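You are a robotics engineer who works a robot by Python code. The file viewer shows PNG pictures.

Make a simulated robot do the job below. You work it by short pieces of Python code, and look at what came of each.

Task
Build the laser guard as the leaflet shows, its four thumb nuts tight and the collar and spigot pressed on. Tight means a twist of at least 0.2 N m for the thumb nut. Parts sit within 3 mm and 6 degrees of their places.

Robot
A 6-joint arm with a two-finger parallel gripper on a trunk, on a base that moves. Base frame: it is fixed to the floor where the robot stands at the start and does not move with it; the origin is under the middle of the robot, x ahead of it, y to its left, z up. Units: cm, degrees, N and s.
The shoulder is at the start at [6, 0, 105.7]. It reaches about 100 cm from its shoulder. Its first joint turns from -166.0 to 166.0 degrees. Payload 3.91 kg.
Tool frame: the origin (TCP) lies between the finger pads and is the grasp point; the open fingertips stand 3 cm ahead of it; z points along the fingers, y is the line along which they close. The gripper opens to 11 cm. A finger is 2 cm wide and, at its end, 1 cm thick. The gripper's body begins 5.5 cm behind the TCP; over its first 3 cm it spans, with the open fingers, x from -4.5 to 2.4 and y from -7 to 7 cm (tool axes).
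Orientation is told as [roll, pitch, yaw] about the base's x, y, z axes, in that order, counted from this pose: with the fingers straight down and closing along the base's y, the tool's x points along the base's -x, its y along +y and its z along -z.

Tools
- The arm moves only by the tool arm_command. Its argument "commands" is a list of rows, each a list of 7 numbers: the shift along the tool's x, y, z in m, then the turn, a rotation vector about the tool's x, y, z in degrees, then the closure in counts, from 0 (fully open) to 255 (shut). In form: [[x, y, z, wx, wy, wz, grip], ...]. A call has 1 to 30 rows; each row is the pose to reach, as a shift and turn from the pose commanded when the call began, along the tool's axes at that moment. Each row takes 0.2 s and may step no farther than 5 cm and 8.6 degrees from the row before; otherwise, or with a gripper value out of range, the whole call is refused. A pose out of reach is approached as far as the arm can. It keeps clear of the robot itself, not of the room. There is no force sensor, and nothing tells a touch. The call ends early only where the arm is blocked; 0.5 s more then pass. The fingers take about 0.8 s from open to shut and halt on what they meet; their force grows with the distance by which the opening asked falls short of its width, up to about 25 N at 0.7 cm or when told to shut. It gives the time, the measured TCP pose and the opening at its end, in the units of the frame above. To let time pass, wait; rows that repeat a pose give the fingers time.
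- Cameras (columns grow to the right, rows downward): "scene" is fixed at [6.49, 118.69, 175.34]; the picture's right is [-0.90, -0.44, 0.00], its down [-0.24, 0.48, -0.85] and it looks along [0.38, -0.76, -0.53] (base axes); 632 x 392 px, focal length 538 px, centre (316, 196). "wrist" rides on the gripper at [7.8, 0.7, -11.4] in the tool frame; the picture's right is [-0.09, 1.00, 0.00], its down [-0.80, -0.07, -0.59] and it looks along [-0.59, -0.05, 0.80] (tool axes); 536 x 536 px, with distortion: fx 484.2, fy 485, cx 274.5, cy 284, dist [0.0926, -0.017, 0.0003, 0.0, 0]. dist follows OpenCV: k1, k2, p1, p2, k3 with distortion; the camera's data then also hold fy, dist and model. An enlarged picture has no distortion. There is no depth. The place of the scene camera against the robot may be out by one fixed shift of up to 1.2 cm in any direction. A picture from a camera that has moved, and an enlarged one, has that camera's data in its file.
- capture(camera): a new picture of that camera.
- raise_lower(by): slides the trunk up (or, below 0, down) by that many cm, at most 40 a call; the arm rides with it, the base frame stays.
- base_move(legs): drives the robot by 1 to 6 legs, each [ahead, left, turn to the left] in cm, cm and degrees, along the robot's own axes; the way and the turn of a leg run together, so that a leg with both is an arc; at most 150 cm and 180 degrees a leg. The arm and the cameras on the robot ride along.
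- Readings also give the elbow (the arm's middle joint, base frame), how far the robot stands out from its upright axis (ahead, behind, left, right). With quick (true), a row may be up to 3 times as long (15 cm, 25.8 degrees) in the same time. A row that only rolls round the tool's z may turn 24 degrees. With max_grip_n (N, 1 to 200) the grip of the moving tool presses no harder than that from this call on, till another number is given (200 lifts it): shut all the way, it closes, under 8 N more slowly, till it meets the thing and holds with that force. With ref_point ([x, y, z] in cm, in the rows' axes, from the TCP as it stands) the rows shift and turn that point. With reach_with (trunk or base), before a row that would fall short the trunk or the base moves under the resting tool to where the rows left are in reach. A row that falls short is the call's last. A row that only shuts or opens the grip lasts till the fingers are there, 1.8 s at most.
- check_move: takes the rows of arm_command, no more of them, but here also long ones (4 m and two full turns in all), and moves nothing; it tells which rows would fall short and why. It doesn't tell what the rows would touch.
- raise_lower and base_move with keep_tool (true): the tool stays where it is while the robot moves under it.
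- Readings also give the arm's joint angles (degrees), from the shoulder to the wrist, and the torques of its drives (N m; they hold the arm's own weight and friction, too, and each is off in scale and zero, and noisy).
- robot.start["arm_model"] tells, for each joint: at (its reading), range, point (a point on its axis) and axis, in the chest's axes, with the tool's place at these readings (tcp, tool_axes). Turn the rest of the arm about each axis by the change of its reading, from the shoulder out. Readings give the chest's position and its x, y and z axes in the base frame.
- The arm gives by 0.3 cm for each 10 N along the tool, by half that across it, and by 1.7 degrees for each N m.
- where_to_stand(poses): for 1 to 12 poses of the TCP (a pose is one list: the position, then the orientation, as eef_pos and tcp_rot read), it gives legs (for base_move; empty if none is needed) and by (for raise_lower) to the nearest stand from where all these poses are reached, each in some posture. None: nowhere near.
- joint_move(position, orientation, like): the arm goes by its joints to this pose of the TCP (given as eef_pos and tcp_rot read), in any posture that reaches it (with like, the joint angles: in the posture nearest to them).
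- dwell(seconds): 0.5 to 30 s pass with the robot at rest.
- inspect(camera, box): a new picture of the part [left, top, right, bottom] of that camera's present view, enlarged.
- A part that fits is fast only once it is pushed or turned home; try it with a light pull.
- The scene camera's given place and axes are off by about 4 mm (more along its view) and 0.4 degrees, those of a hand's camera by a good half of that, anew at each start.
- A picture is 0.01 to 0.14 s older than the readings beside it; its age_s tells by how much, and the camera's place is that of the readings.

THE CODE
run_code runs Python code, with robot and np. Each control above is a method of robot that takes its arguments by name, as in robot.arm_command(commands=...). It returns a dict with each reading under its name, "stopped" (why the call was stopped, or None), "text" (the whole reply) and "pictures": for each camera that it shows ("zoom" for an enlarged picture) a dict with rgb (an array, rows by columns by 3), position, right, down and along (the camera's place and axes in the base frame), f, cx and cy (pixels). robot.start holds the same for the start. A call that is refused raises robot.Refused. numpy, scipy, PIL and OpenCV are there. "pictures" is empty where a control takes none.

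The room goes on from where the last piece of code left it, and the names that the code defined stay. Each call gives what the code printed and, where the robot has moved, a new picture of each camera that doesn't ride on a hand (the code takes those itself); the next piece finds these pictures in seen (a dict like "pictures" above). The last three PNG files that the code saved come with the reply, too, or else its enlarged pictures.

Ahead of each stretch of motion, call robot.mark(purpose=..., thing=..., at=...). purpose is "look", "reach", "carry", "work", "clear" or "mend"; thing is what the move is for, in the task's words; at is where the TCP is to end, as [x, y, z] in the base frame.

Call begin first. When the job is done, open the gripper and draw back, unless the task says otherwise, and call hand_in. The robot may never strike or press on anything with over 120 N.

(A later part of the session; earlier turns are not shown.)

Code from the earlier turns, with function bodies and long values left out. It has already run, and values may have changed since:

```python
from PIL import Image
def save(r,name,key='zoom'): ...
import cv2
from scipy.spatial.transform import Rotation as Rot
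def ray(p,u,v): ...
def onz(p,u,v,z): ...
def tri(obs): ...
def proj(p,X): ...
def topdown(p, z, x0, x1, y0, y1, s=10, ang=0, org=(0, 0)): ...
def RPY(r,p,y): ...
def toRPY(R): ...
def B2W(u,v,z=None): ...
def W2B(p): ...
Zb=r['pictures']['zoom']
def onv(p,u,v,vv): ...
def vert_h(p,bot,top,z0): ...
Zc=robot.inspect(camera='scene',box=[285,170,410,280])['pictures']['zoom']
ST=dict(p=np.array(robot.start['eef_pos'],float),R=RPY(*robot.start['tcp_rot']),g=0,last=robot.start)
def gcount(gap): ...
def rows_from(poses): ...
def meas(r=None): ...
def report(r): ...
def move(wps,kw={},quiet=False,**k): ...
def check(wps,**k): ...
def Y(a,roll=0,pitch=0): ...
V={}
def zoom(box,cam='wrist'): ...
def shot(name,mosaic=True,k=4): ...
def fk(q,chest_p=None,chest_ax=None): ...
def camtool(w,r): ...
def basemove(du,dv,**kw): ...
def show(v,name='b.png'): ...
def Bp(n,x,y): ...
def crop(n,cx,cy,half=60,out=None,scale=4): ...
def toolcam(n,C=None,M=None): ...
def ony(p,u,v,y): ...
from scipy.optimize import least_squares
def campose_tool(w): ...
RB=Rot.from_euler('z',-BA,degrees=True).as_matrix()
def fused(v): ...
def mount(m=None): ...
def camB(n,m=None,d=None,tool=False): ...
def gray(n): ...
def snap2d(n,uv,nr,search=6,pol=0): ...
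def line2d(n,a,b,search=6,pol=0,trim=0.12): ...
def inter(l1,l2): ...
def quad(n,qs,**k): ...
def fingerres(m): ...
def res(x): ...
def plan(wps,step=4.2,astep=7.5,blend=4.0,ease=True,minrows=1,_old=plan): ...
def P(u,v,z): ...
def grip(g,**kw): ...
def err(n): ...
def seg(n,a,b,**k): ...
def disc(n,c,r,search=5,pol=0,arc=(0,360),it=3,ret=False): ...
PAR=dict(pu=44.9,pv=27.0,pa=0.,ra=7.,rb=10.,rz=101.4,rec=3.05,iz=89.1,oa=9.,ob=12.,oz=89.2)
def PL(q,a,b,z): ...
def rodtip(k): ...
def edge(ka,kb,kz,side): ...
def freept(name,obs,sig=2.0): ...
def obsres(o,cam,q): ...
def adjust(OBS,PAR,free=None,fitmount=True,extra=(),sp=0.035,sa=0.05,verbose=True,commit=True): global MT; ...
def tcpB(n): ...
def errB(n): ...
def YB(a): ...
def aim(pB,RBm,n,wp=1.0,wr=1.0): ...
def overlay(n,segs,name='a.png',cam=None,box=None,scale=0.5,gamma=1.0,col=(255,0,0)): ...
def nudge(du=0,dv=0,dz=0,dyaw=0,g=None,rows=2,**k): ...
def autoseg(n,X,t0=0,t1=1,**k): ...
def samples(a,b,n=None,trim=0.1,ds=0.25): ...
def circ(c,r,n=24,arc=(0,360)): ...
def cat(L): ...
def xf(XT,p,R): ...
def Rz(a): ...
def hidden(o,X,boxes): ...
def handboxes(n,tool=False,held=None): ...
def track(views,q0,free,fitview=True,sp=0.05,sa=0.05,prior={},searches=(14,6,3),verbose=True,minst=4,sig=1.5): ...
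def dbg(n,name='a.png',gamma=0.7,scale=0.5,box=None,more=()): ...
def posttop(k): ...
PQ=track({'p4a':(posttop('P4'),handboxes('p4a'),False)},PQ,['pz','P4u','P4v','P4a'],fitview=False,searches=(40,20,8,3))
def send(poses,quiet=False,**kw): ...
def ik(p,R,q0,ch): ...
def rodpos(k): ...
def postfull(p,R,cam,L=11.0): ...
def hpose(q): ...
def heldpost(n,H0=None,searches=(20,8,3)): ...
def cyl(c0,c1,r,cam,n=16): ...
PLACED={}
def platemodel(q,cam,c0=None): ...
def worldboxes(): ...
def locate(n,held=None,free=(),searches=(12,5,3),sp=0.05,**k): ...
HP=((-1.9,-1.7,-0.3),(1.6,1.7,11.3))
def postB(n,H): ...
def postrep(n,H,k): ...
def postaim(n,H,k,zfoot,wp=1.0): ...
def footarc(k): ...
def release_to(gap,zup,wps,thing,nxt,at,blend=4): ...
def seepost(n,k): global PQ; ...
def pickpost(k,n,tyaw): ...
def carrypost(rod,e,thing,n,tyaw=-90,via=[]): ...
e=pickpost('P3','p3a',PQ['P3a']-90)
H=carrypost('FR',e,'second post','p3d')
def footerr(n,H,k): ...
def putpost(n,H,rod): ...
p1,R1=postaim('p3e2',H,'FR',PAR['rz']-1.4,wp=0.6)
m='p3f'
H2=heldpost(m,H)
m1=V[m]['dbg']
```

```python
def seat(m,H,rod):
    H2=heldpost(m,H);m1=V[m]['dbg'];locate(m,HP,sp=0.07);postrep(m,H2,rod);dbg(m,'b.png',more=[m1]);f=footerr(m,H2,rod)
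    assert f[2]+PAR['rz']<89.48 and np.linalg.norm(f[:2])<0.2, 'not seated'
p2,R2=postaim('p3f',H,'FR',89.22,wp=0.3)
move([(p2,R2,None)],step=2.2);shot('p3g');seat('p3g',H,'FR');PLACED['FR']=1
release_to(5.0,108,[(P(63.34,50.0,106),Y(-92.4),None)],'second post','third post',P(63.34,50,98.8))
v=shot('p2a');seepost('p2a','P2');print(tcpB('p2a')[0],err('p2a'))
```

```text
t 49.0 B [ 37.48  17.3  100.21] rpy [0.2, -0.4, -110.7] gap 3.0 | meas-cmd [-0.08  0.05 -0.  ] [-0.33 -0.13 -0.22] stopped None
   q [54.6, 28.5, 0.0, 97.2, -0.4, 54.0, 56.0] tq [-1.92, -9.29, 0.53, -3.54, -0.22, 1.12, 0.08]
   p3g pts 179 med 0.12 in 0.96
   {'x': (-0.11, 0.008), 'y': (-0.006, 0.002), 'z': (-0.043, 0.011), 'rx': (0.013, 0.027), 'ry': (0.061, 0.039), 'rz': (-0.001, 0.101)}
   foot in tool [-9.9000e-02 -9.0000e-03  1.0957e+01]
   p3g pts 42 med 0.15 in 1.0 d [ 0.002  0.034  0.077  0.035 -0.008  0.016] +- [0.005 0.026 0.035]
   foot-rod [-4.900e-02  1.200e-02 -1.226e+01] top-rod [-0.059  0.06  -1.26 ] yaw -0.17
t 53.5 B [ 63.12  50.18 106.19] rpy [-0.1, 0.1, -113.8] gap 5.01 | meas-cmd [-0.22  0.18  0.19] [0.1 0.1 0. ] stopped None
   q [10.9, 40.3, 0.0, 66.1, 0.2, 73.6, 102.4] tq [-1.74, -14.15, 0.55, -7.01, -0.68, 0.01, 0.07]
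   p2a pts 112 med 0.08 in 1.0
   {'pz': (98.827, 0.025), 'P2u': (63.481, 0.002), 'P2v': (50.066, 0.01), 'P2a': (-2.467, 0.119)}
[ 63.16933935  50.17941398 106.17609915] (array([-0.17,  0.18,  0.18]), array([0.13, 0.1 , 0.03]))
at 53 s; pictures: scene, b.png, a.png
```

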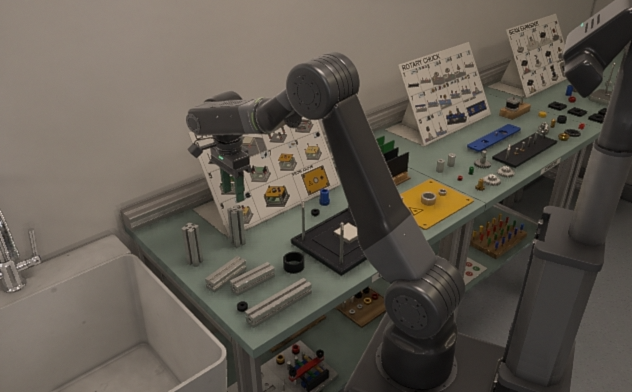

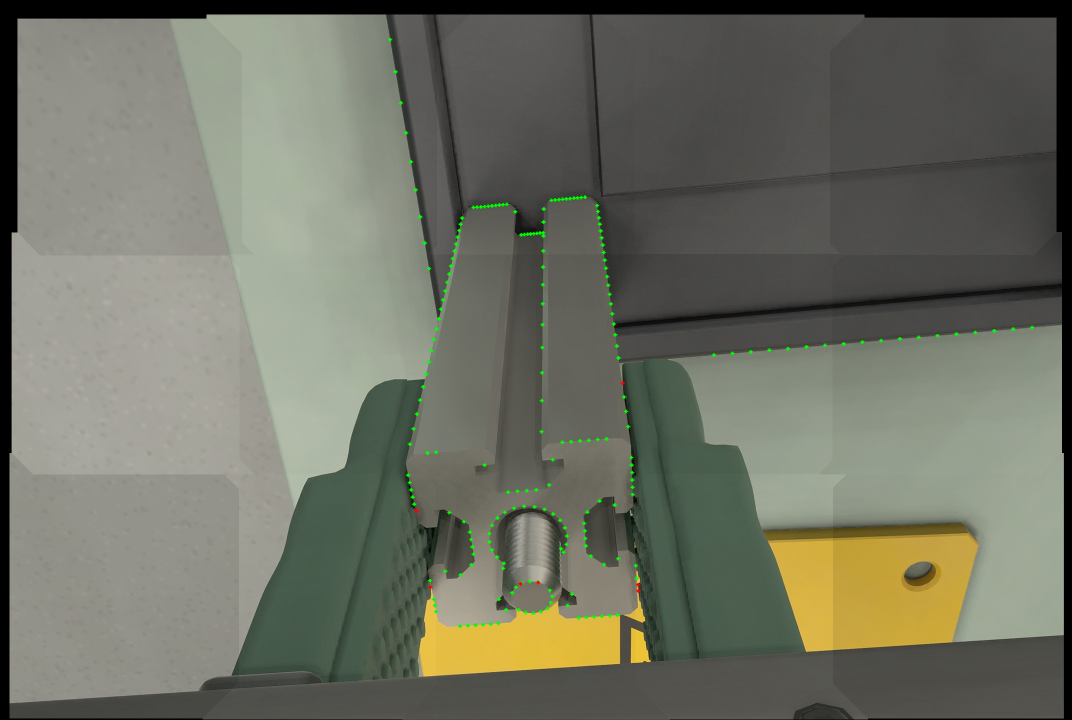

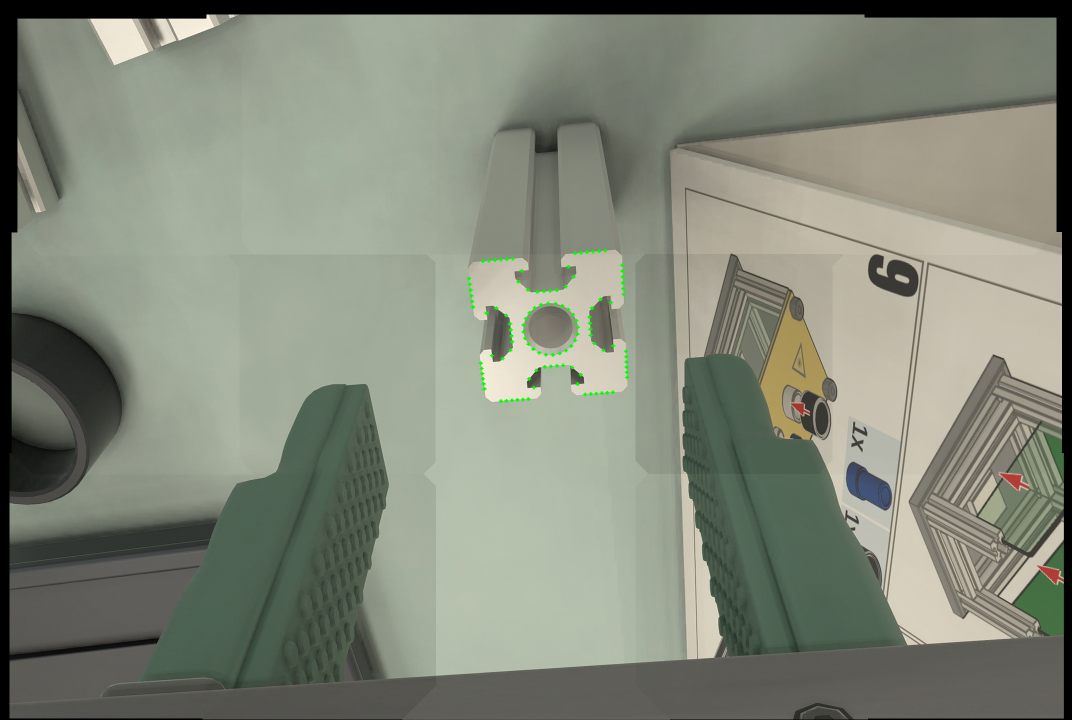

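```python
def putpost(n,H,rod):
    base=n[:-1];cur=n
    for i in range(2):
        p,R=postaim(cur,H,rod,PAR['rz']+0.35,wp=0.55 if i==0 else 0.8)
        move([(p,R,None)],minrows=2,quiet=True);cur=base+'e%d'%i
        shot(cur);locate(cur,HP,sp=0.07);postrep(cur,H,rod)
        if np.linalg.norm(footerr(cur,H,rod)[:2])<0.18: break
    else:
        dbg(cur);raise RuntimeError('not aligned')
    p1,R1=postaim(cur,H,rod,PAR['rz']-1.3,wp=0.6)
    move([(p1,R1,None)],minrows=3,quiet=True);m=base+'f';shot(m);H2=heldpost(m,H);m1=V[m]['dbg'];locate(m,HP,sp=0.07);postrep(m,H2,rod);dbg(m,more=[m1])
    f=footerr(m,H2,rod);assert f[2]<-1.0 and np.linalg.norm(f[:2])<0.2,'not entered'
    p2,R2=postaim(m,H,rod,89.22,wp=0.3);move([(p2,R2,None)],step=2.2);shot(base+'g');seat(base+'g',H,rod);PLACED[rod]=1
e=pickpost('P2','p2a',PQ['P2a']-90)
H=carrypost('BL',e,'third post','p2d')
putpost('p2d',H,'BL')
```

```text
p2b pts 91 med 0.14 in 1.0 d [ 0.072  0.007  0.042 -0.005 -0.003 -0.013] +- [0.003 0.01  0.014]
post in tool [-0.01 -0.2  -0.22]
t 56.4 B [63.35 50.21 98.64] rpy [-0.2, -0.3, -113.8] gap 2.99 | meas-cmd [ 0.    0.22 -0.04] [-0.29  0.21  0.07] stopped None
   q [10.9, 45.4, 0.0, 70.4, -0.1, 64.3, 102.5] tq [-1.1, -14.89, 0.78, -6.57, -0.75, 0.1, 0.07]
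   p2d pts 186 med 0.08 in 0.97
   {'x': (-0.012, 0.008), 'y': (-0.007, 0.002), 'z': (-0.128, 0.011), 'rx': (-0.058, 0.032), 'ry': (0.207, 0.033), 'rz': (0.188, 0.092)}
   foot in tool [2.7000e-02 5.0000e-03 1.0872e+01]
   p2d pts 108 med 0.47 in 0.88 d [ 0.058 -0.011 -0.02  -0.003 -0.034  0.008] +- [0.022 0.019 0.032]
   foot-rod [-0.013  0.032  1.676] top-rod [-1.2000e-02  2.1000e-02  1.2676e+01] yaw -0.42
   p2e0 pts 91 med 0.2 in 0.86 d [-0.002  0.011 -0.065 -0.01  -0.017 -0.009] +- [0.022 0.02  0.031]
   foot-rod [0.084 0.043 0.389] top-rod [ 0.112  0.019 11.389] yaw 0.06
   p2f pts 192 med 0.07 in 0.97
   {'x': (-0.012, 0.007), 'y': (-0.007, 0.002), 'z': (-0.128, 0.01), 'rx': (-0.048, 0.03), 'ry': (0.195, 0.032), 'rz': (0.192, 0.09)}
   foot in tool [2.5000e-02 2.0000e-03 1.0872e+01]
   p2f pts 84 med 0.25 in 0.88 d [ 0.057  0.034 -0.002 -0.003 -0.015 -0.009] +- [0.021 0.02  0.029]
   foot-rod [-0.053  0.064 -1.242] top-rod [-0.053  0.054  9.758] yaw 0.03
t 62.5 B [ 51.23  37.51 100.09] rpy [-0.3, -0.1, -110.4] gap 2.99 | meas-cmd [-0.04  0.13  0.02] [ 0.13  0.27 -0.06] stopped None
   q [24.0, 32.2, 0.0, 91.3, -0.3, 56.6, 86.1] tq [-1.92, -11.19, 0.65, -5.06, -0.4, 0.19, 0.14]
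   p2g pts 181 med 0.35 in 0.91
   {'x': (-0.012, 0.008), 'y': (-0.008, 0.002), 'z': (-0.126, 0.011), 'rx': (-0.047, 0.035), 'ry': (-0.068, 0.056), 'rz': (0.183, 0.1)}
   foot in tool [-2.5000e-02  1.0000e-03  1.0874e+01]
   p2g pts 20 med 0.39 in 0.85 d [ 0.058 -0.011 -0.033  0.006 -0.016  0.007] +- [0.007 0.028 0.035]
   foot-rod [  0.025  -0.014 -12.346] top-rod [ 0.05   0.028 -1.346] yaw 0.08
at 62 s; pictures: scene, a.png, b.png
```

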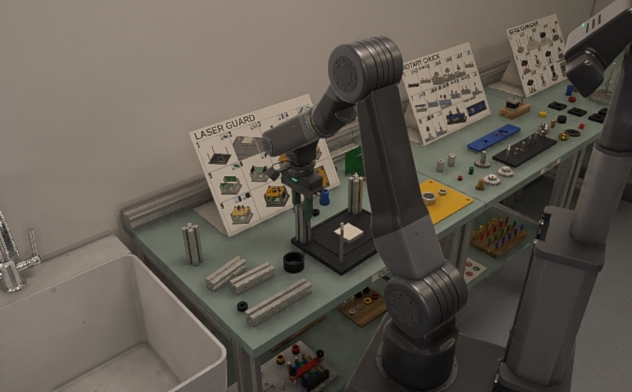

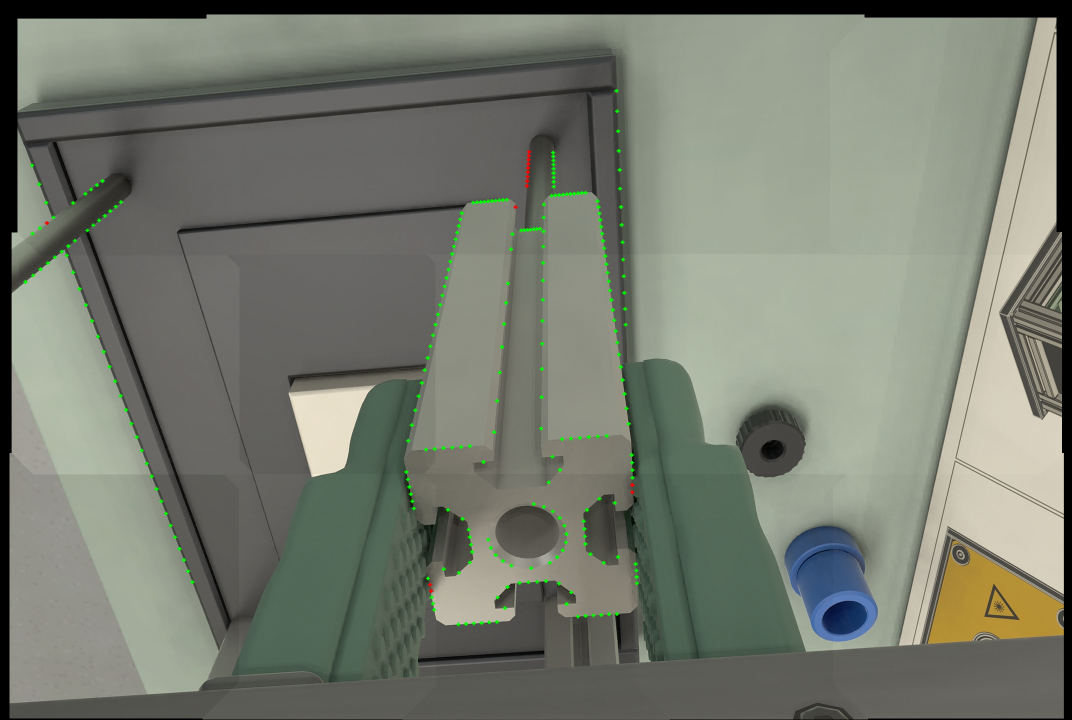

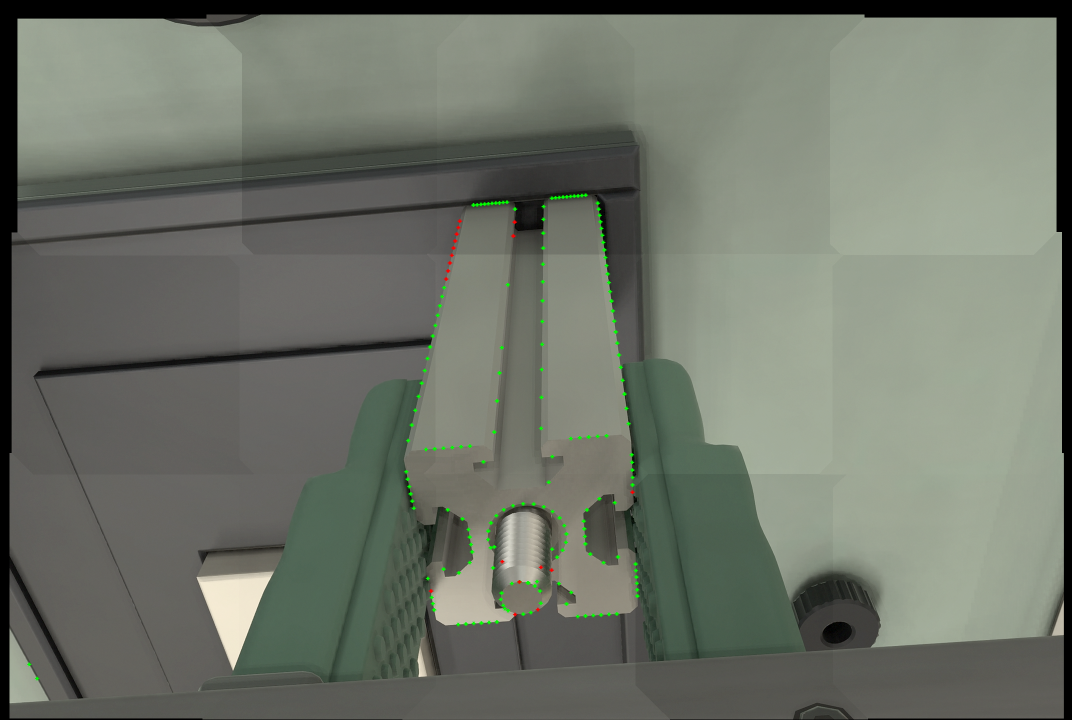

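```python
release_to(5.0,108,[(P(64.33,62.8,106),Y(-69.1),None)],'third post','fourth post',P(64.3,62.8,98.8))
v=shot('p1a');seepost('p1a','P1');print(tcpB('p1a')[0],err('p1a'))
assert (abs(V['p1a']['dbg'][1])<1.2).mean()>0.85
e=pickpost('P1','p1a',PQ['P1a']-90)
H=carrypost('FL',e,'fourth post','p1d')
putpost('p1d',H,'FL')
```

```text
t 66.4 B [ 64.56  62.75 106.08] rpy [-0.3, -0.1, -90.6] gap 4.95 | meas-cmd [ 0.23 -0.05  0.08] [-0.2   0.24 -0.1 ] stopped None
   q [-0.6, 44.7, 0.0, 58.6, -0.1, 77.0, 90.9] tq [-0.83, -15.68, 0.63, -6.77, -0.75, 0.02, 0.02]
   p1a pts 106 med 0.07 in 1.0
   {'pz': (98.797, 0.031), 'P1u': (64.412, 0.004), 'P1v': (62.794, 0.012), 'P1a': (20.889, 0.135)}
[ 64.51313462  62.8227963  106.08151779] (array([0.18, 0.02, 0.08]), array([-0.17,  0.26, -0.16]))
   p1b pts 57 med 0.11 in 0.98 d [-0.056 -0.017  0.026 -0.002 -0.001  0.001] +- [0.004 0.012 0.017]
post in tool [ 0.16  0.16 -0.28]
t 68.7 B [64.31 62.64 98.53] rpy [-0.1, 0.3, -90.7] gap 2.99 | meas-cmd [-0.03 -0.14 -0.19] [ 0.24  0.2  -0.19] stopped None
   q [-0.4, 48.8, 0.0, 64.0, 0.2, 67.2, 90.6] tq [-1.34, -16.27, 0.57, -6.16, -0.74, 0.17, 0.07]
   p1d pts 183 med 0.09 in 0.98
   {'x': (0.201, 0.007), 'y': (-0.006, 0.002), 'z': (-0.242, 0.01), 'rx': (-0.04, 0.027), 'ry': (-0.099, 0.031), 'rz': (0.111, 0.092)}
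   foot in tool [1.8200e-01 2.0000e-03 1.0758e+01]
   p1d pts 74 med 0.39 in 1.0 d [ 0.093 -0.027  0.086 -0.039 -0.099  0.071] +- [0.015 0.018 0.018]
   foot-rod [ 0.267 -0.084  2.068] top-rod [ 0.263 -0.101 13.068] yaw -0.09
   p1e0 pts 52 med 0.18 in 1.0 d [ 0.055  0.02   0.04  -0.009 -0.018  0.028] +- [0.019 0.062 0.027]
   foot-rod [-0.084  0.108  0.376] top-rod [-0.061  0.087 11.376] yaw -0.13
   p1f pts 182 med 0.08 in 0.99
   {'x': (0.202, 0.007), 'y': (-0.006, 0.002), 'z': (-0.241, 0.01), 'rx': (-0.032, 0.027), 'ry': (-0.138, 0.031), 'rz': (0.117, 0.091)}
   foot in tool [ 0.175 -0.    10.759]
   p1f pts 48 med 0.1 in 0.83 d [ 0.128  0.02   0.081 -0.009 -0.038  0.026] +- [0.019 0.064 0.027]
   foot-rod [-0.024 -0.093 -1.288] top-rod [-0.012 -0.1    9.712] yaw -0.15
t 76.0 B [37.12 36.94 99.98] rpy [-0.1, 0.1, -110.6] gap 2.99 | meas-cmd [-0.14 -0.06  0.04] [ 0.06  0.1  -0.25] stopped None
   q [26.4, 18.0, 0.0, 113.3, 0.1, 48.7, 83.6] tq [-1.47, -5.67, 0.59, -4.21, -0.49, 0.35, 0.09]
   p1g pts 189 med 0.17 in 0.89
   {'x': (0.203, 0.007), 'y': (-0.006, 0.002), 'z': (-0.243, 0.01), 'rx': (-0.014, 0.027), 'ry': (-0.203, 0.05), 'rz': (0.132, 0.101)}
   foot in tool [ 1.6400e-01 -4.0000e-03  1.0757e+01]
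   p1g pts 19 med 0.62 in 0.89 d [ 0.004 -0.064  0.07   0.001  0.002 -0.001] +- [0.007 0.039 0.052]
   foot-rod [ -0.065  -0.042 -12.322] top-rod [-0.063 -0.024 -1.322] yaw -0.1
at 76 s; pictures: scene, a.png, b.png
```

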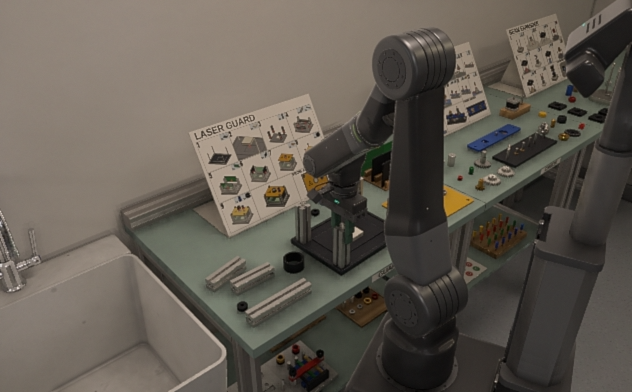

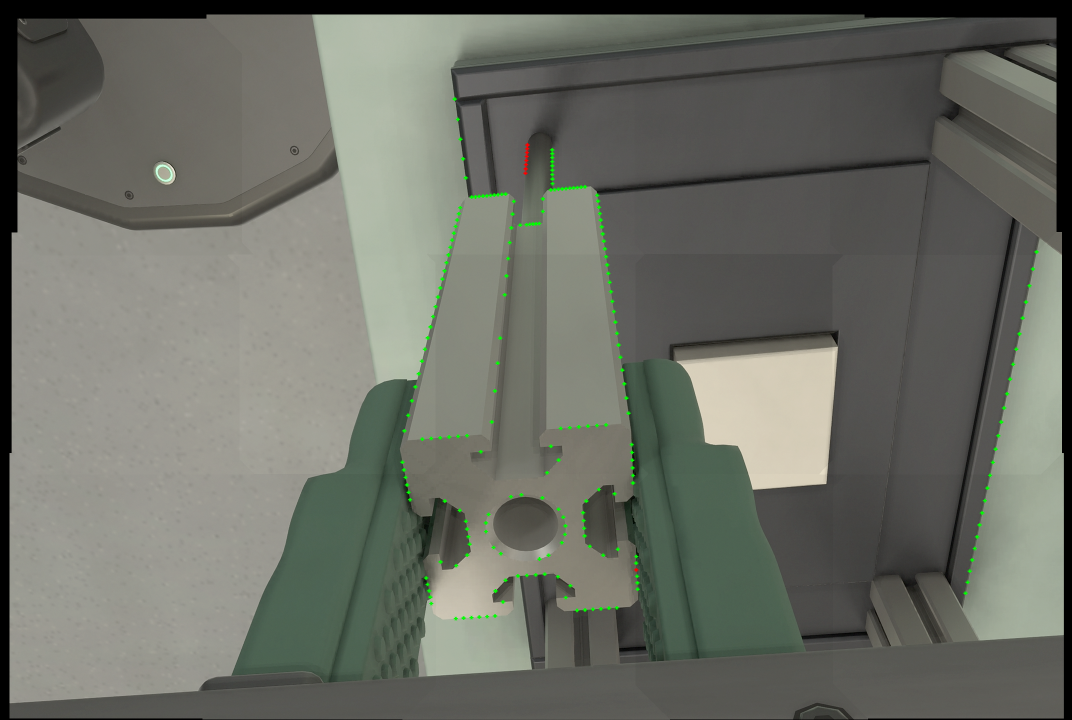

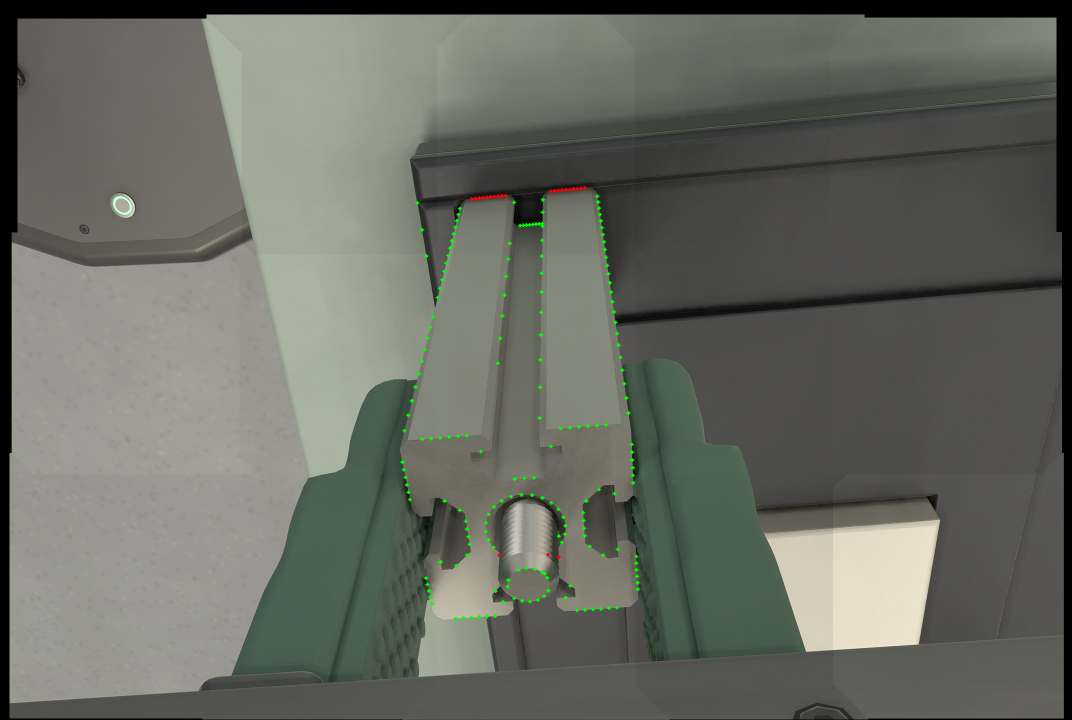

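```python
def toB(p): 
    return dict(p,position=RB@np.array(p['position']),right=RB@np.array(p['right']),down=RB@np.array(p['down']),along=RB@np.array(p['along']))
Zs=toB(zoom([305,150,385,235],'scene'));Image.fromarray(Zs['rgb']).save('a.png')
def drawon(pic,segs,name,scale=2,gamma=0.55,col=(255,0,0)):
    im=np.clip((pic['rgb']/255.)**gamma*270,0,255).astype(np.uint8);im=cv2.resize(im,None,fx=scale,fy=scale,interpolation=cv2.INTER_CUBIC)
    for s in segs:
        uv=(proj(pic,s)*scale-0.5)*16;cv2.polylines(im,[np.clip(uv,-1e6,1e6).round().astype(np.int32)],False,col,1,cv2.LINE_AA,4)
    Image.fromarray(im).save(name)
# calibrate the scene camera on the rod tips (first picture) and other known points
Zc_B=toB(Zc);obs=[(Zc_B,(157,113),rodpos('BL')),(Zc_B,(297,190),rodpos('FL')),(Zc_B,(488,82),rodpos('FR')),(Zc_B,(347,15),rodpos('BR'))]
ZbB=toB(Zb);obs+=[(ZbB,(371,206),[64.37,62.8,98.78]),(ZbB,(567,128),[63.42,50.05,98.78]),(ZbB,(333,171),[82.42,55.98,88.72]),(ZbB,(254,204),[82.7,61.64,88.72])]
obs+=[(Zc_B,(160,248),[*rodpos('BL')[:2],89.3]),(Zc_B,(294,333),[*rodpos('FL')[:2],89.3]),(Zc_B,(477,218),[*rodpos('FR')[:2],89.3])]
def scfix(p,x):
    R=Rot.from_rotvec(x[3:],degrees=True).as_matrix();return dict(p,position=p['position']+x[:3],right=R@p['right'],down=R@p['down'],along=R@p['along'])
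s=least_squares(lambda x:np.concatenate([(proj(scfix(p,x),X)[0]-uv)/1.2 for p,uv,X in obs]+[x[:3]/0.8,x[3:]/0.4]),np.zeros(6));SC=s.x;print(SC,np.round(s.fun,1))
def scene(box): return scfix(toB(zoom(box,'scene')),SC)
Zs=scene([305,150,385,235]);c=camB('p1g');p,R=tcpB('p1g')
def boxsegs(p,R,lo,hi):
    C=np.array([[x,y,z] for x in(lo[0],hi[0]) for y in(lo[1],hi[1]) for z in(lo[2],hi[2])])@R.T+p
    return [C[[i,j]] for i in range(8) for j in range(i+1,8) if bin(i^j).count('1')==1]
Rc=np.array([c['right'],c['down'],c['along']]).T
drawon(Zs,boxsegs(c['position'],Rc,(-1.5,-1.5,-3),(1.5,1.5,0))+boxsegs(p,R,(-4.5,-7,-8.5),(2.4,7,-5.5)),'a.png')
drawon(Zs,[],'b.png')
```

```text
[ 1.13269861  0.17657469  0.26894244  0.06782334 -0.07513558 -0.41614728] [-0.2 -3.   0.4  0.8  0.2  0.2  0.5 -1.3  0.  -0.3 -0.3 -0.3  1.2  1.
  0.2  0.5 -0.6  0.  -0.7  1.2 -1.   1.1  1.4  0.2  0.3  0.2 -0.2 -1. ]
at 76 s; pictures: a.png, b.png
```

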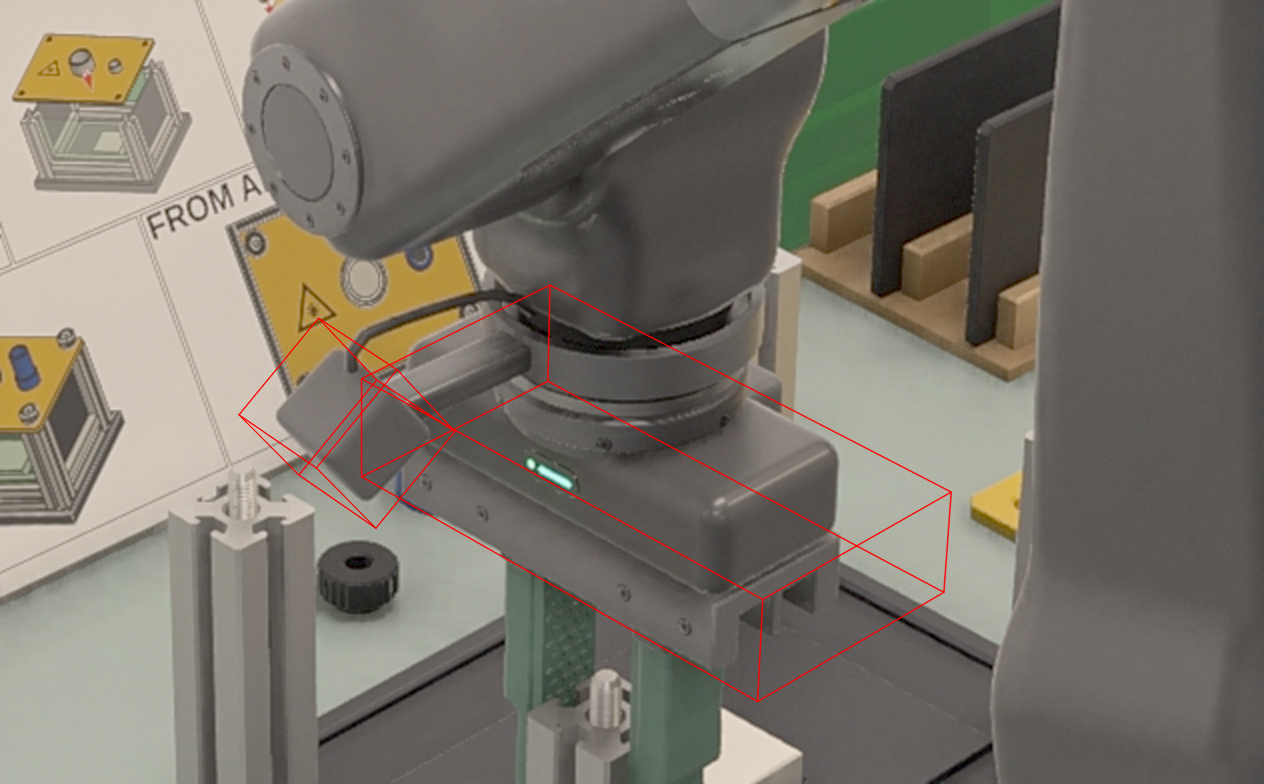

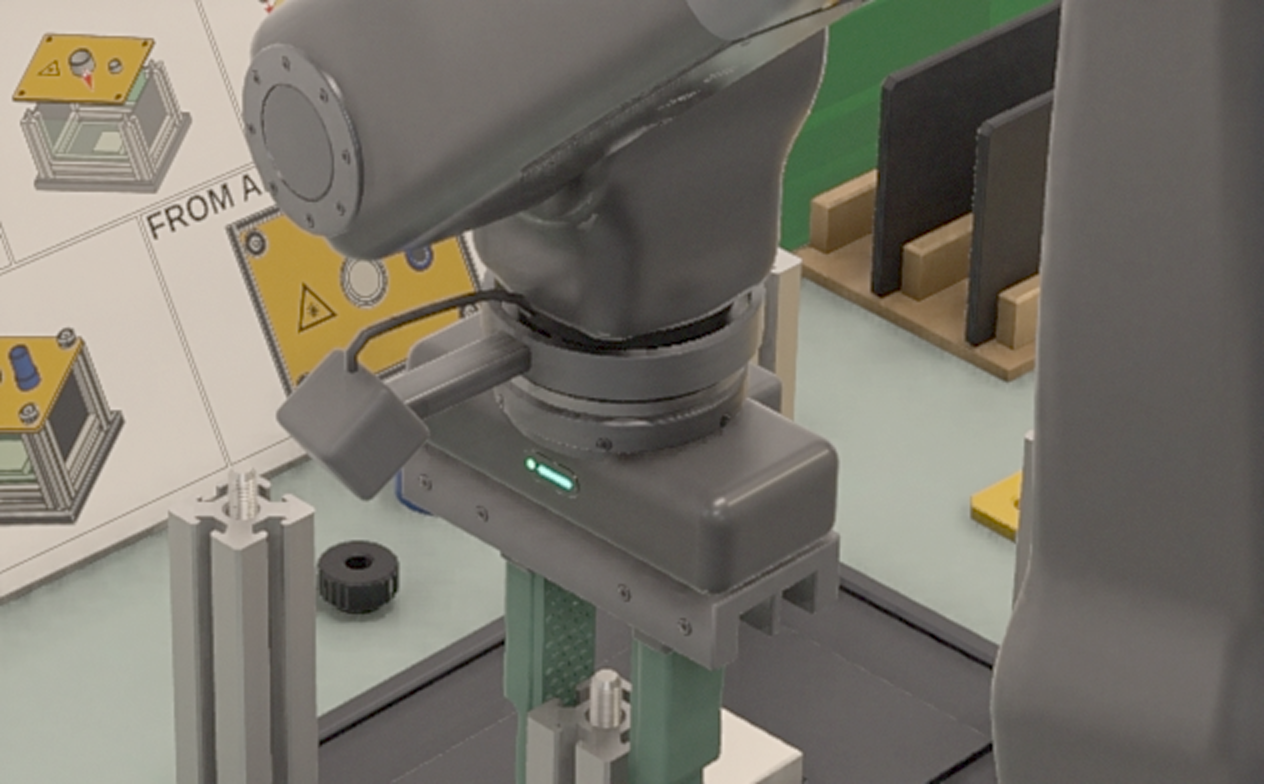

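```python
def railtop(p,R,L):
    """p: centre of the top face; R: x along the rail, z up"""
    parts=[]
    for s in(-1,1):
        for y in(1.38,0.41): parts.append(samples([-L/2,s*y,0],[L/2,s*y,0],n=20,trim=0.03))
        for e in(-1,1): parts.append(samples([e*L/2,s*0.5,0],[e*L/2,s*1.3,0],n=10,trim=0.0))
    return xf(cat(parts),p,R)
def railq(k): return lambda q,c:railtop(np.array([q[k+'u'],q[k+'v'],q['rt']]),Rz(q[k+'a']),q[k+'L'])
c=camB('left1')
RQ=dict(rt=90.76)
for k,qs in dict(S1=[(159,325),(176,387),(426,376),(420,311)],S2=[(283,463),(308,516),(527,461),(513,403)]).items():
    X=np.array([onz(c,2*x,2*y,90.76) for x,y in qs]);d=(X[2]+X[3]-X[0]-X[1])/2
    RQ.update({k+'u':X[:,0].mean(),k+'v':X[:,1].mean(),k+'a':np.degrees(np.arctan2(d[1],d[0])),k+'L':np.linalg.norm(d)})
print(RQ)
RQ=track({n:(lambda q,c:cat([railq('S1')(q,c),railq('S2')(q,c)]),handboxes(n),False) for n in('left1','t1')},RQ,list(RQ),searches=(6,4,3),sp=0.035)
a=dbg('left1',None,box=(140,270,560,530),scale=1.3);Image.fromarray(a).save('a.png')
print([np.round(onz(c,2*x,2*y,90.76),2) for x,y in [(470,95),(20,133),(20,50),(462,16)]])
print([np.round(onz(camB('p3a'),2*x,2*y,90.76),2) for x,y in [(12,402),(40,392)]])
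Zr=scene([200,245,320,335]);drawon(Zr,[],'b.png',gamma=0.8)
```

```text
{'rt': 90.76, 'S1u': np.float64(47.602634389255776), 'S1v': np.float64(56.84861718126311), 'S1a': np.float64(87.28187840652824), 'S1L': np.float64(10.947355902811598), 'S2u': np.float64(53.44334651777241), 'S2v': np.float64(60.52763197519608), 'S2a': np.float64(100.32387152763303), 'S2L': np.float64(10.96734405567821)}
   left1 pts 238 med 0.1 in 1.0 d [ 0.008  0.023  0.011  0.019 -0.017  0.007] +- [0.03  0.028 0.03 ]
   t1 pts 189 med 0.14 in 1.0 d [-0.008 -0.023 -0.011 -0.011 -0.002  0.011] +- [0.03  0.028 0.03 ]
   {'rt': (90.881, 0.057), 'S1u': (47.641, 0.03), 'S1v': (56.873, 0.036), 'S1a': (87.378, 0.059), 'S1L': (10.877, 0.017), 'S2u': (53.535, 0.031), 'S2v': (60.509, 0.034), 'S2a': (100.041, 0.063), 'S2L': (10.876, 0.018)}
[array([38.5 , 65.7 , 90.76]), array([38.14, 48.86, 90.76]), array([35.49, 50.01, 90.76]), array([35.98, 65.79, 90.76])]
[array([37.47, 48.89, 90.76]), array([38.46, 49.02, 90.76])]
at 76 s; pictures: a.png, b.png
```

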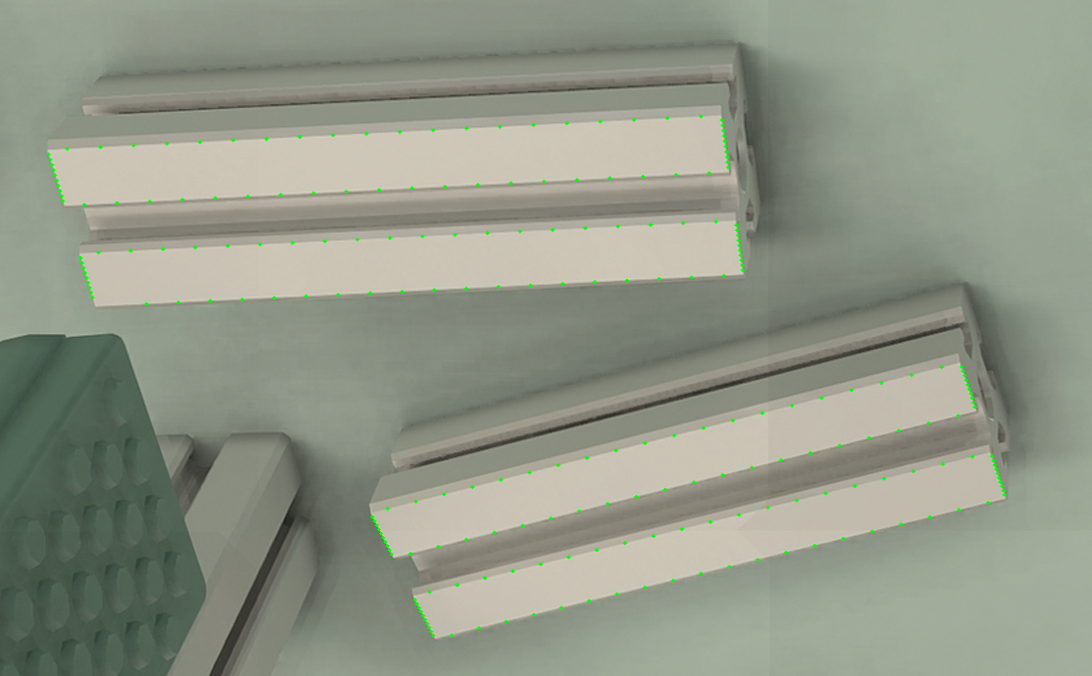

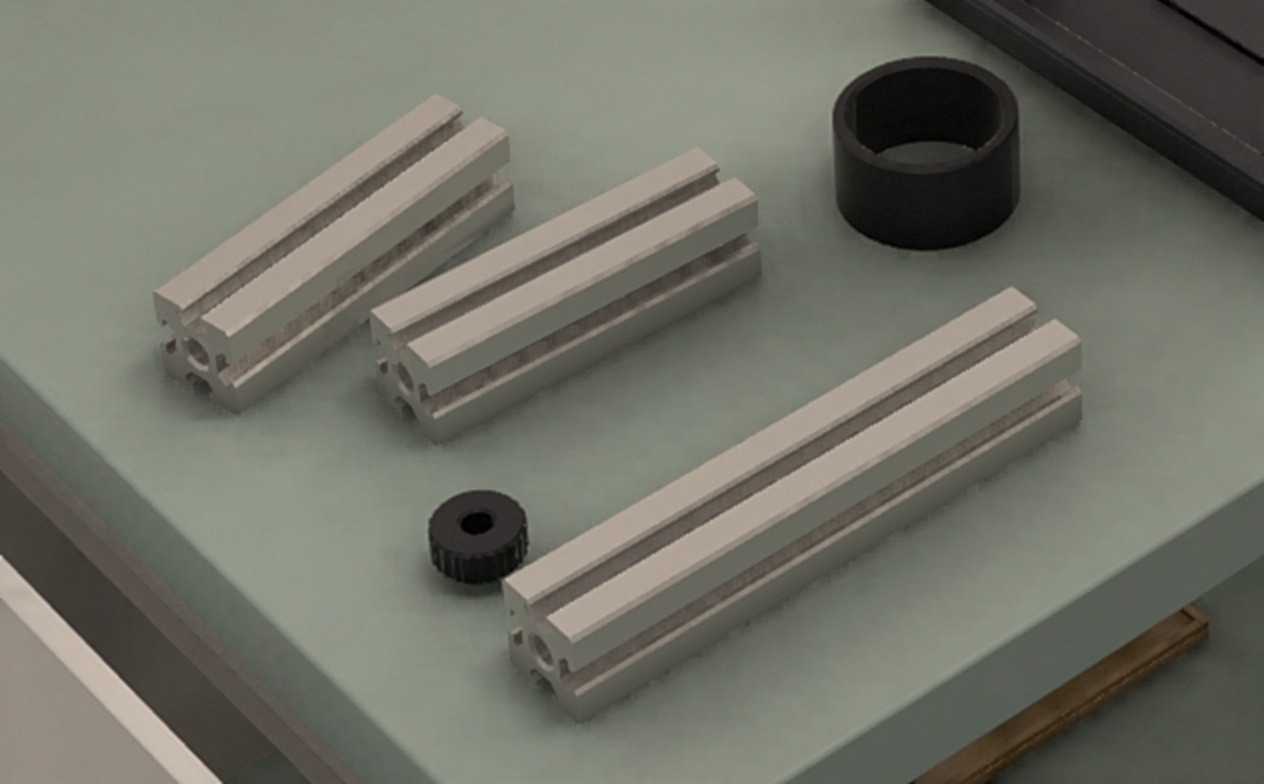

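```python
RQ['rt']=90.8
def railgrasp(k,off,tyaw,z):
    R=YB(tyaw);return np.array([RQ[k+'u'],RQ[k+'v'],z])+R[:,0]*off,R
pg,Rg=railgrasp('S1',0.95,RQ['S1a']-180,91.5)
release_to(5.0,107,[(P(pg[0]-1,pg[1]-4,106),RB.T@Rg,None),(P(pg[0],pg[1],98.5),None,gcount(4.4))],'fourth post','first short rail',RB.T@pg)
def seerail(n,k,free=None,searches=(25,10,4,3)):
    global RQ
    RQ=track({n:(railq(k),handboxes(n),False)},RQ,free or ['rt',k+'u',k+'v',k+'a'],fitview=False,searches=searches,prior={'rt':(90.8,0.1)});dbg(n)
RQ['S1L']=RQ['S2L']=10.9
shot('s1a');seerail('s1a','S1',['rt','S1u','S1v','S1a','S1L']);print(tcpB('s1a')[0],err('s1a'))
```

```text
t 79.9 B [47.64 57.85 98.53] rpy [-0.1, -0.3, -114.2] gap 4.39 | meas-cmd [-0.05  0.03  0.03] [-0.29  0.11 -0.18] stopped None
   q [-2.8, 30.8, 0.0, 97.2, -0.2, 52.1, 116.6] tq [-0.99, -10.52, 0.69, -4.94, -0.62, 0.03, 0.04]
   s1a pts 103 med 0.2 in 0.97
   {'rt': (90.812, 0.036), 'S1u': (47.637, 0.003), 'S1v': (56.858, 0.017), 'S1a': (87.357, 0.049), 'S1L': (11.04, 0.023)}
[47.6245707  57.86022222 98.50879834] (array([-0.06,  0.04,  0.01]), array([-0.23,  0.09, -0.1 ]))
at 80 s; pictures: scene, a.png
```

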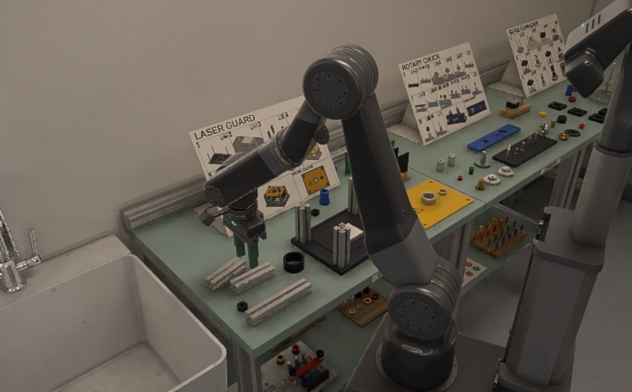

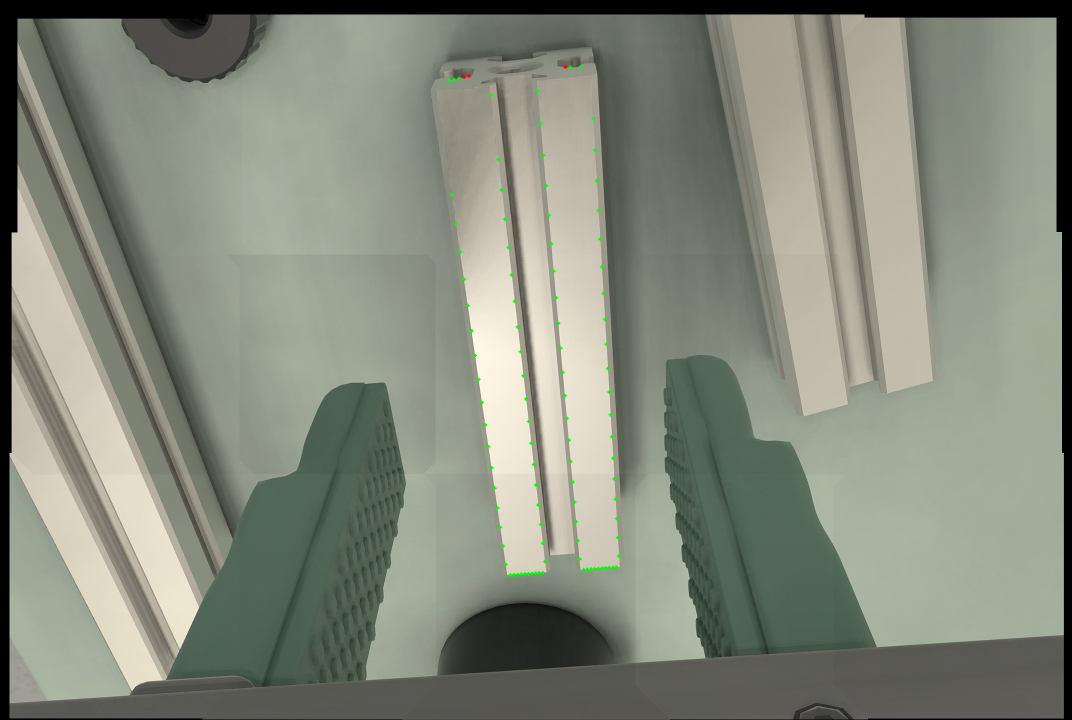

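```python
def railfull(p,R,L,cam,c0=None):
    o=R.T@((c0 or cam)['position']-p);parts=[]
    for s in(-1,1):
        for y in(1.38,0.41): parts.append(samples([-L/2,s*y,0],[L/2,s*y,0],n=24,trim=0.02))
    for e in(-1,1):
        if e*o[0]>L/2+0.8:
            for s in(-1,1):
                parts.append(samples([e*L/2,s*0.5,-3],[e*L/2,s*1.3,-3],n=14,trim=0.0))
                parts.append(samples([e*L/2,s*1.5,-2.8],[e*L/2,s*1.5,-2.0],n=4,trim=0.0))
        else:
            for s in(-1,1): parts.append(samples([e*L/2,s*0.5,0],[e*L/2,s*1.3,0],n=14,trim=0.0))
    return xf(cat(parts),p,R)
def seerail(n,k,free=None,searches=(25,10,4,3)):
    global RQ
    c0=camB(n);R_=lambda q:Rz(q[k+'a']);P_=lambda q:np.array([q[k+'u'],q[k+'v'],q['rt']])
    o=R_(RQ).T@(c0['position']-P_(RQ));q00=dict(RQ)
    def mod(q,c):
        fake=dict(position=P_(q)+R_(q)@(o+np.array([np.sign(o[0])*(q[k+'L']-q00[k+'L'])/2,0,0])));return railfull(P_(q),R_(q),q[k+'L'],fake)
    RQ=track({n:(mod,handboxes(n),False)},RQ,free or ['rt',k+'u',k+'v',k+'a'],fitview=False,searches=searches,prior={'rt':(90.8,0.1)});dbg(n)
RQ['S1L']=10.9;RQ['S1v']=56.8
seerail('s1a','S1',['rt','S1u','S1v','S1a','S1L'],searches=(6,4,3))
```

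```text
s1a pts 152 med 0.15 in 1.0
   {'rt': (90.814, 0.032), 'S1u': (47.633, 0.003), 'S1v': (56.777, 0.015), 'S1a': (87.368, 0.039), 'S1L': (10.875, 0.02)}
at 80 s; pictures: a.png
```

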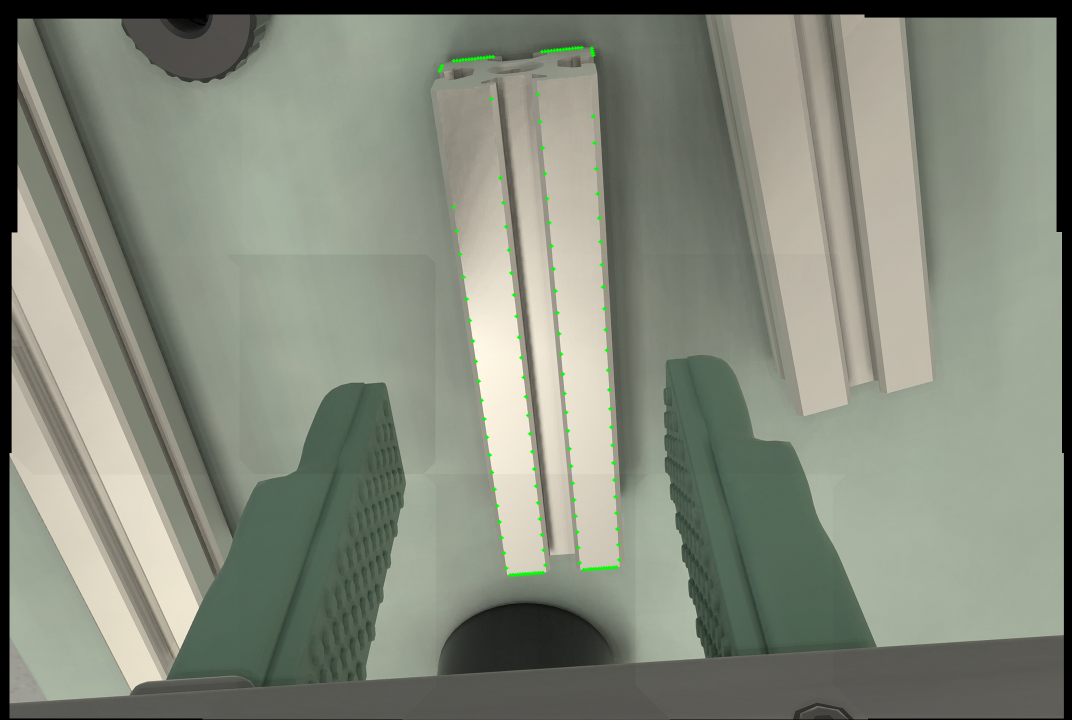

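```python
RQ['S1L']=RQ['S2L']=10.88
def pickrail(k,n,off,tyaw):
    pg,Rg=railgrasp(k,off,tyaw,91.5);p,R=aim(pg,Rg,n,wp=0.4,wr=0)
    move([(p+[0,0,3],R,gcount(4.2)),(p,R,None)],step=3,quiet=True)
    r=grip(255);assert 2.8<r['finger_gap']<3.2
    return dict(x=-off,y=0,z=0.7,rx=0,ry=0,rz=0)
SIDE={'R':((-1,0),(0,-10),5.5),'L':((-1,0),(0,10),5.5),'F':((0,1),(-7,0),8.5),'B':((0,1),(7,0),8.5)}
def railtarget(side,H,L,gap,zA,tilt):
    """tool pose for: near bottom edge 'gap' from the near post, at height zA, near end dipped by tilt"""
    d,c,h=SIDE[side];A=PL(PAR,c[0]+d[0]*(h-gap),c[1]+d[1]*(h-gap),zA)
    Rr=Rz(PAR['pa']+np.degrees(np.arctan2(d[1],d[0])))@Rot.from_euler('y',tilt,degrees=True).as_matrix()
    top=A-Rr@[L/2,0,-3];hp,hR=hpose(H);Rt=Rr@hR.T;return top-Rt@hp,Rt
def heldrail(n,H,L,searches=(20,8,3)):
    hb=handboxes(n,tool=True)[:1];c0=camB(n,tool=True)
    H=track({n:(lambda q,c:railfull(*hpose(q),L,c0),hb,True)},H,list(H),fitview=False,searches=searches,minst=3,prior={'rx':(0,0.3),'ry':(H['ry'],1.0)});return H
def railrep(n,H,L,side):
    p,R=postB(n,H);d,c,h=SIDE[side];Rs=Rz(PAR['pa']+np.degrees(np.arctan2(d[1],d[0])));o=PL(PAR,*c,0)
    A=Rs.T@(p+R@[L/2,0,-3]-o);B=Rs.T@(p+R@[-L/2,0,-3]-o);e=Rot.from_matrix(Rs.T@R).as_rotvec(degrees=True)
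    print(f'   near gap {h-A[0]:.3f} side {A[1]:.3f} z {A[2]:.2f} | far gap {B[0]+h:.3f} side {B[1]:.3f} z {B[2]:.2f} | roll,tilt,yaw',np.round(e,2));return h-A[0],A,B
def railheld(H,L): return ((H['x']-L/2-0.1,-1.65,H['z']-0.1),(H['x']+L/2+0.1,1.65,H['z']+3.1))
def carryrail(side,H,L,tilt,thing,n,via=[]):
    pt,Rt=railtarget(side,H,L,0.45,101.1,tilt);pf,_=railtarget(side,H,L,0.06,89.3,0)
    robot.mark(purpose='carry',thing=thing,at=(RB.T@pf).tolist())
    move([(ST['p']*[1,1,0]+[0,0,108.5],None,None)]+via+[(RB.T@(pt+[0,0,3.5]),RB.T@Rt,None),(RB.T@pt,None,None)],blend=3,quiet=True)
    shot(n);H=heldrail(n,H,L);m1=V[n]['dbg'];locate(n,railheld(H,L),sp=0.07);railrep(n,H,L,side);dbg(n,more=[m1]);return H
H=pickrail('S1','s1a',0.95,RQ['S1a']-180)
H=carryrail('R',H,10.88,4,'first short rail','s1d')
```

```text
t 82.3 B [47.61 57.71 91.34] rpy [0.1, 0.1, -114.1] gap 2.97 | meas-cmd [-0.09  0.   -0.16] [ 0.1  -0.1  -0.07] stopped None
   q [-2.6, 38.7, 0.0, 100.2, 0.1, 41.0, 116.2] tq [-1.12, -11.82, 0.64, -3.91, -0.5, 0.06, 0.06]
   s1d pts 90 med 0.16 in 0.73
   {'x': (-0.949, 0.02), 'y': (-0.005, 0.003), 'z': (0.582, 0.028), 'rx': (0.125, 0.153), 'ry': (-0.155, 0.462), 'rz': (0.042, 0.059)}
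   s1d pts 30 med 0.23 in 1.0 d [-0.083 -0.021 -0.043 -0.014  0.033  0.027] +- [0.008 0.009 0.032]
   near gap 0.468 side 0.011 z 101.20 | far gap -0.318 side 0.056 z 102.01 | roll,tilt,yaw [ 0.06  4.29 -0.24]
at 87 s; pictures: scene, a.png
```

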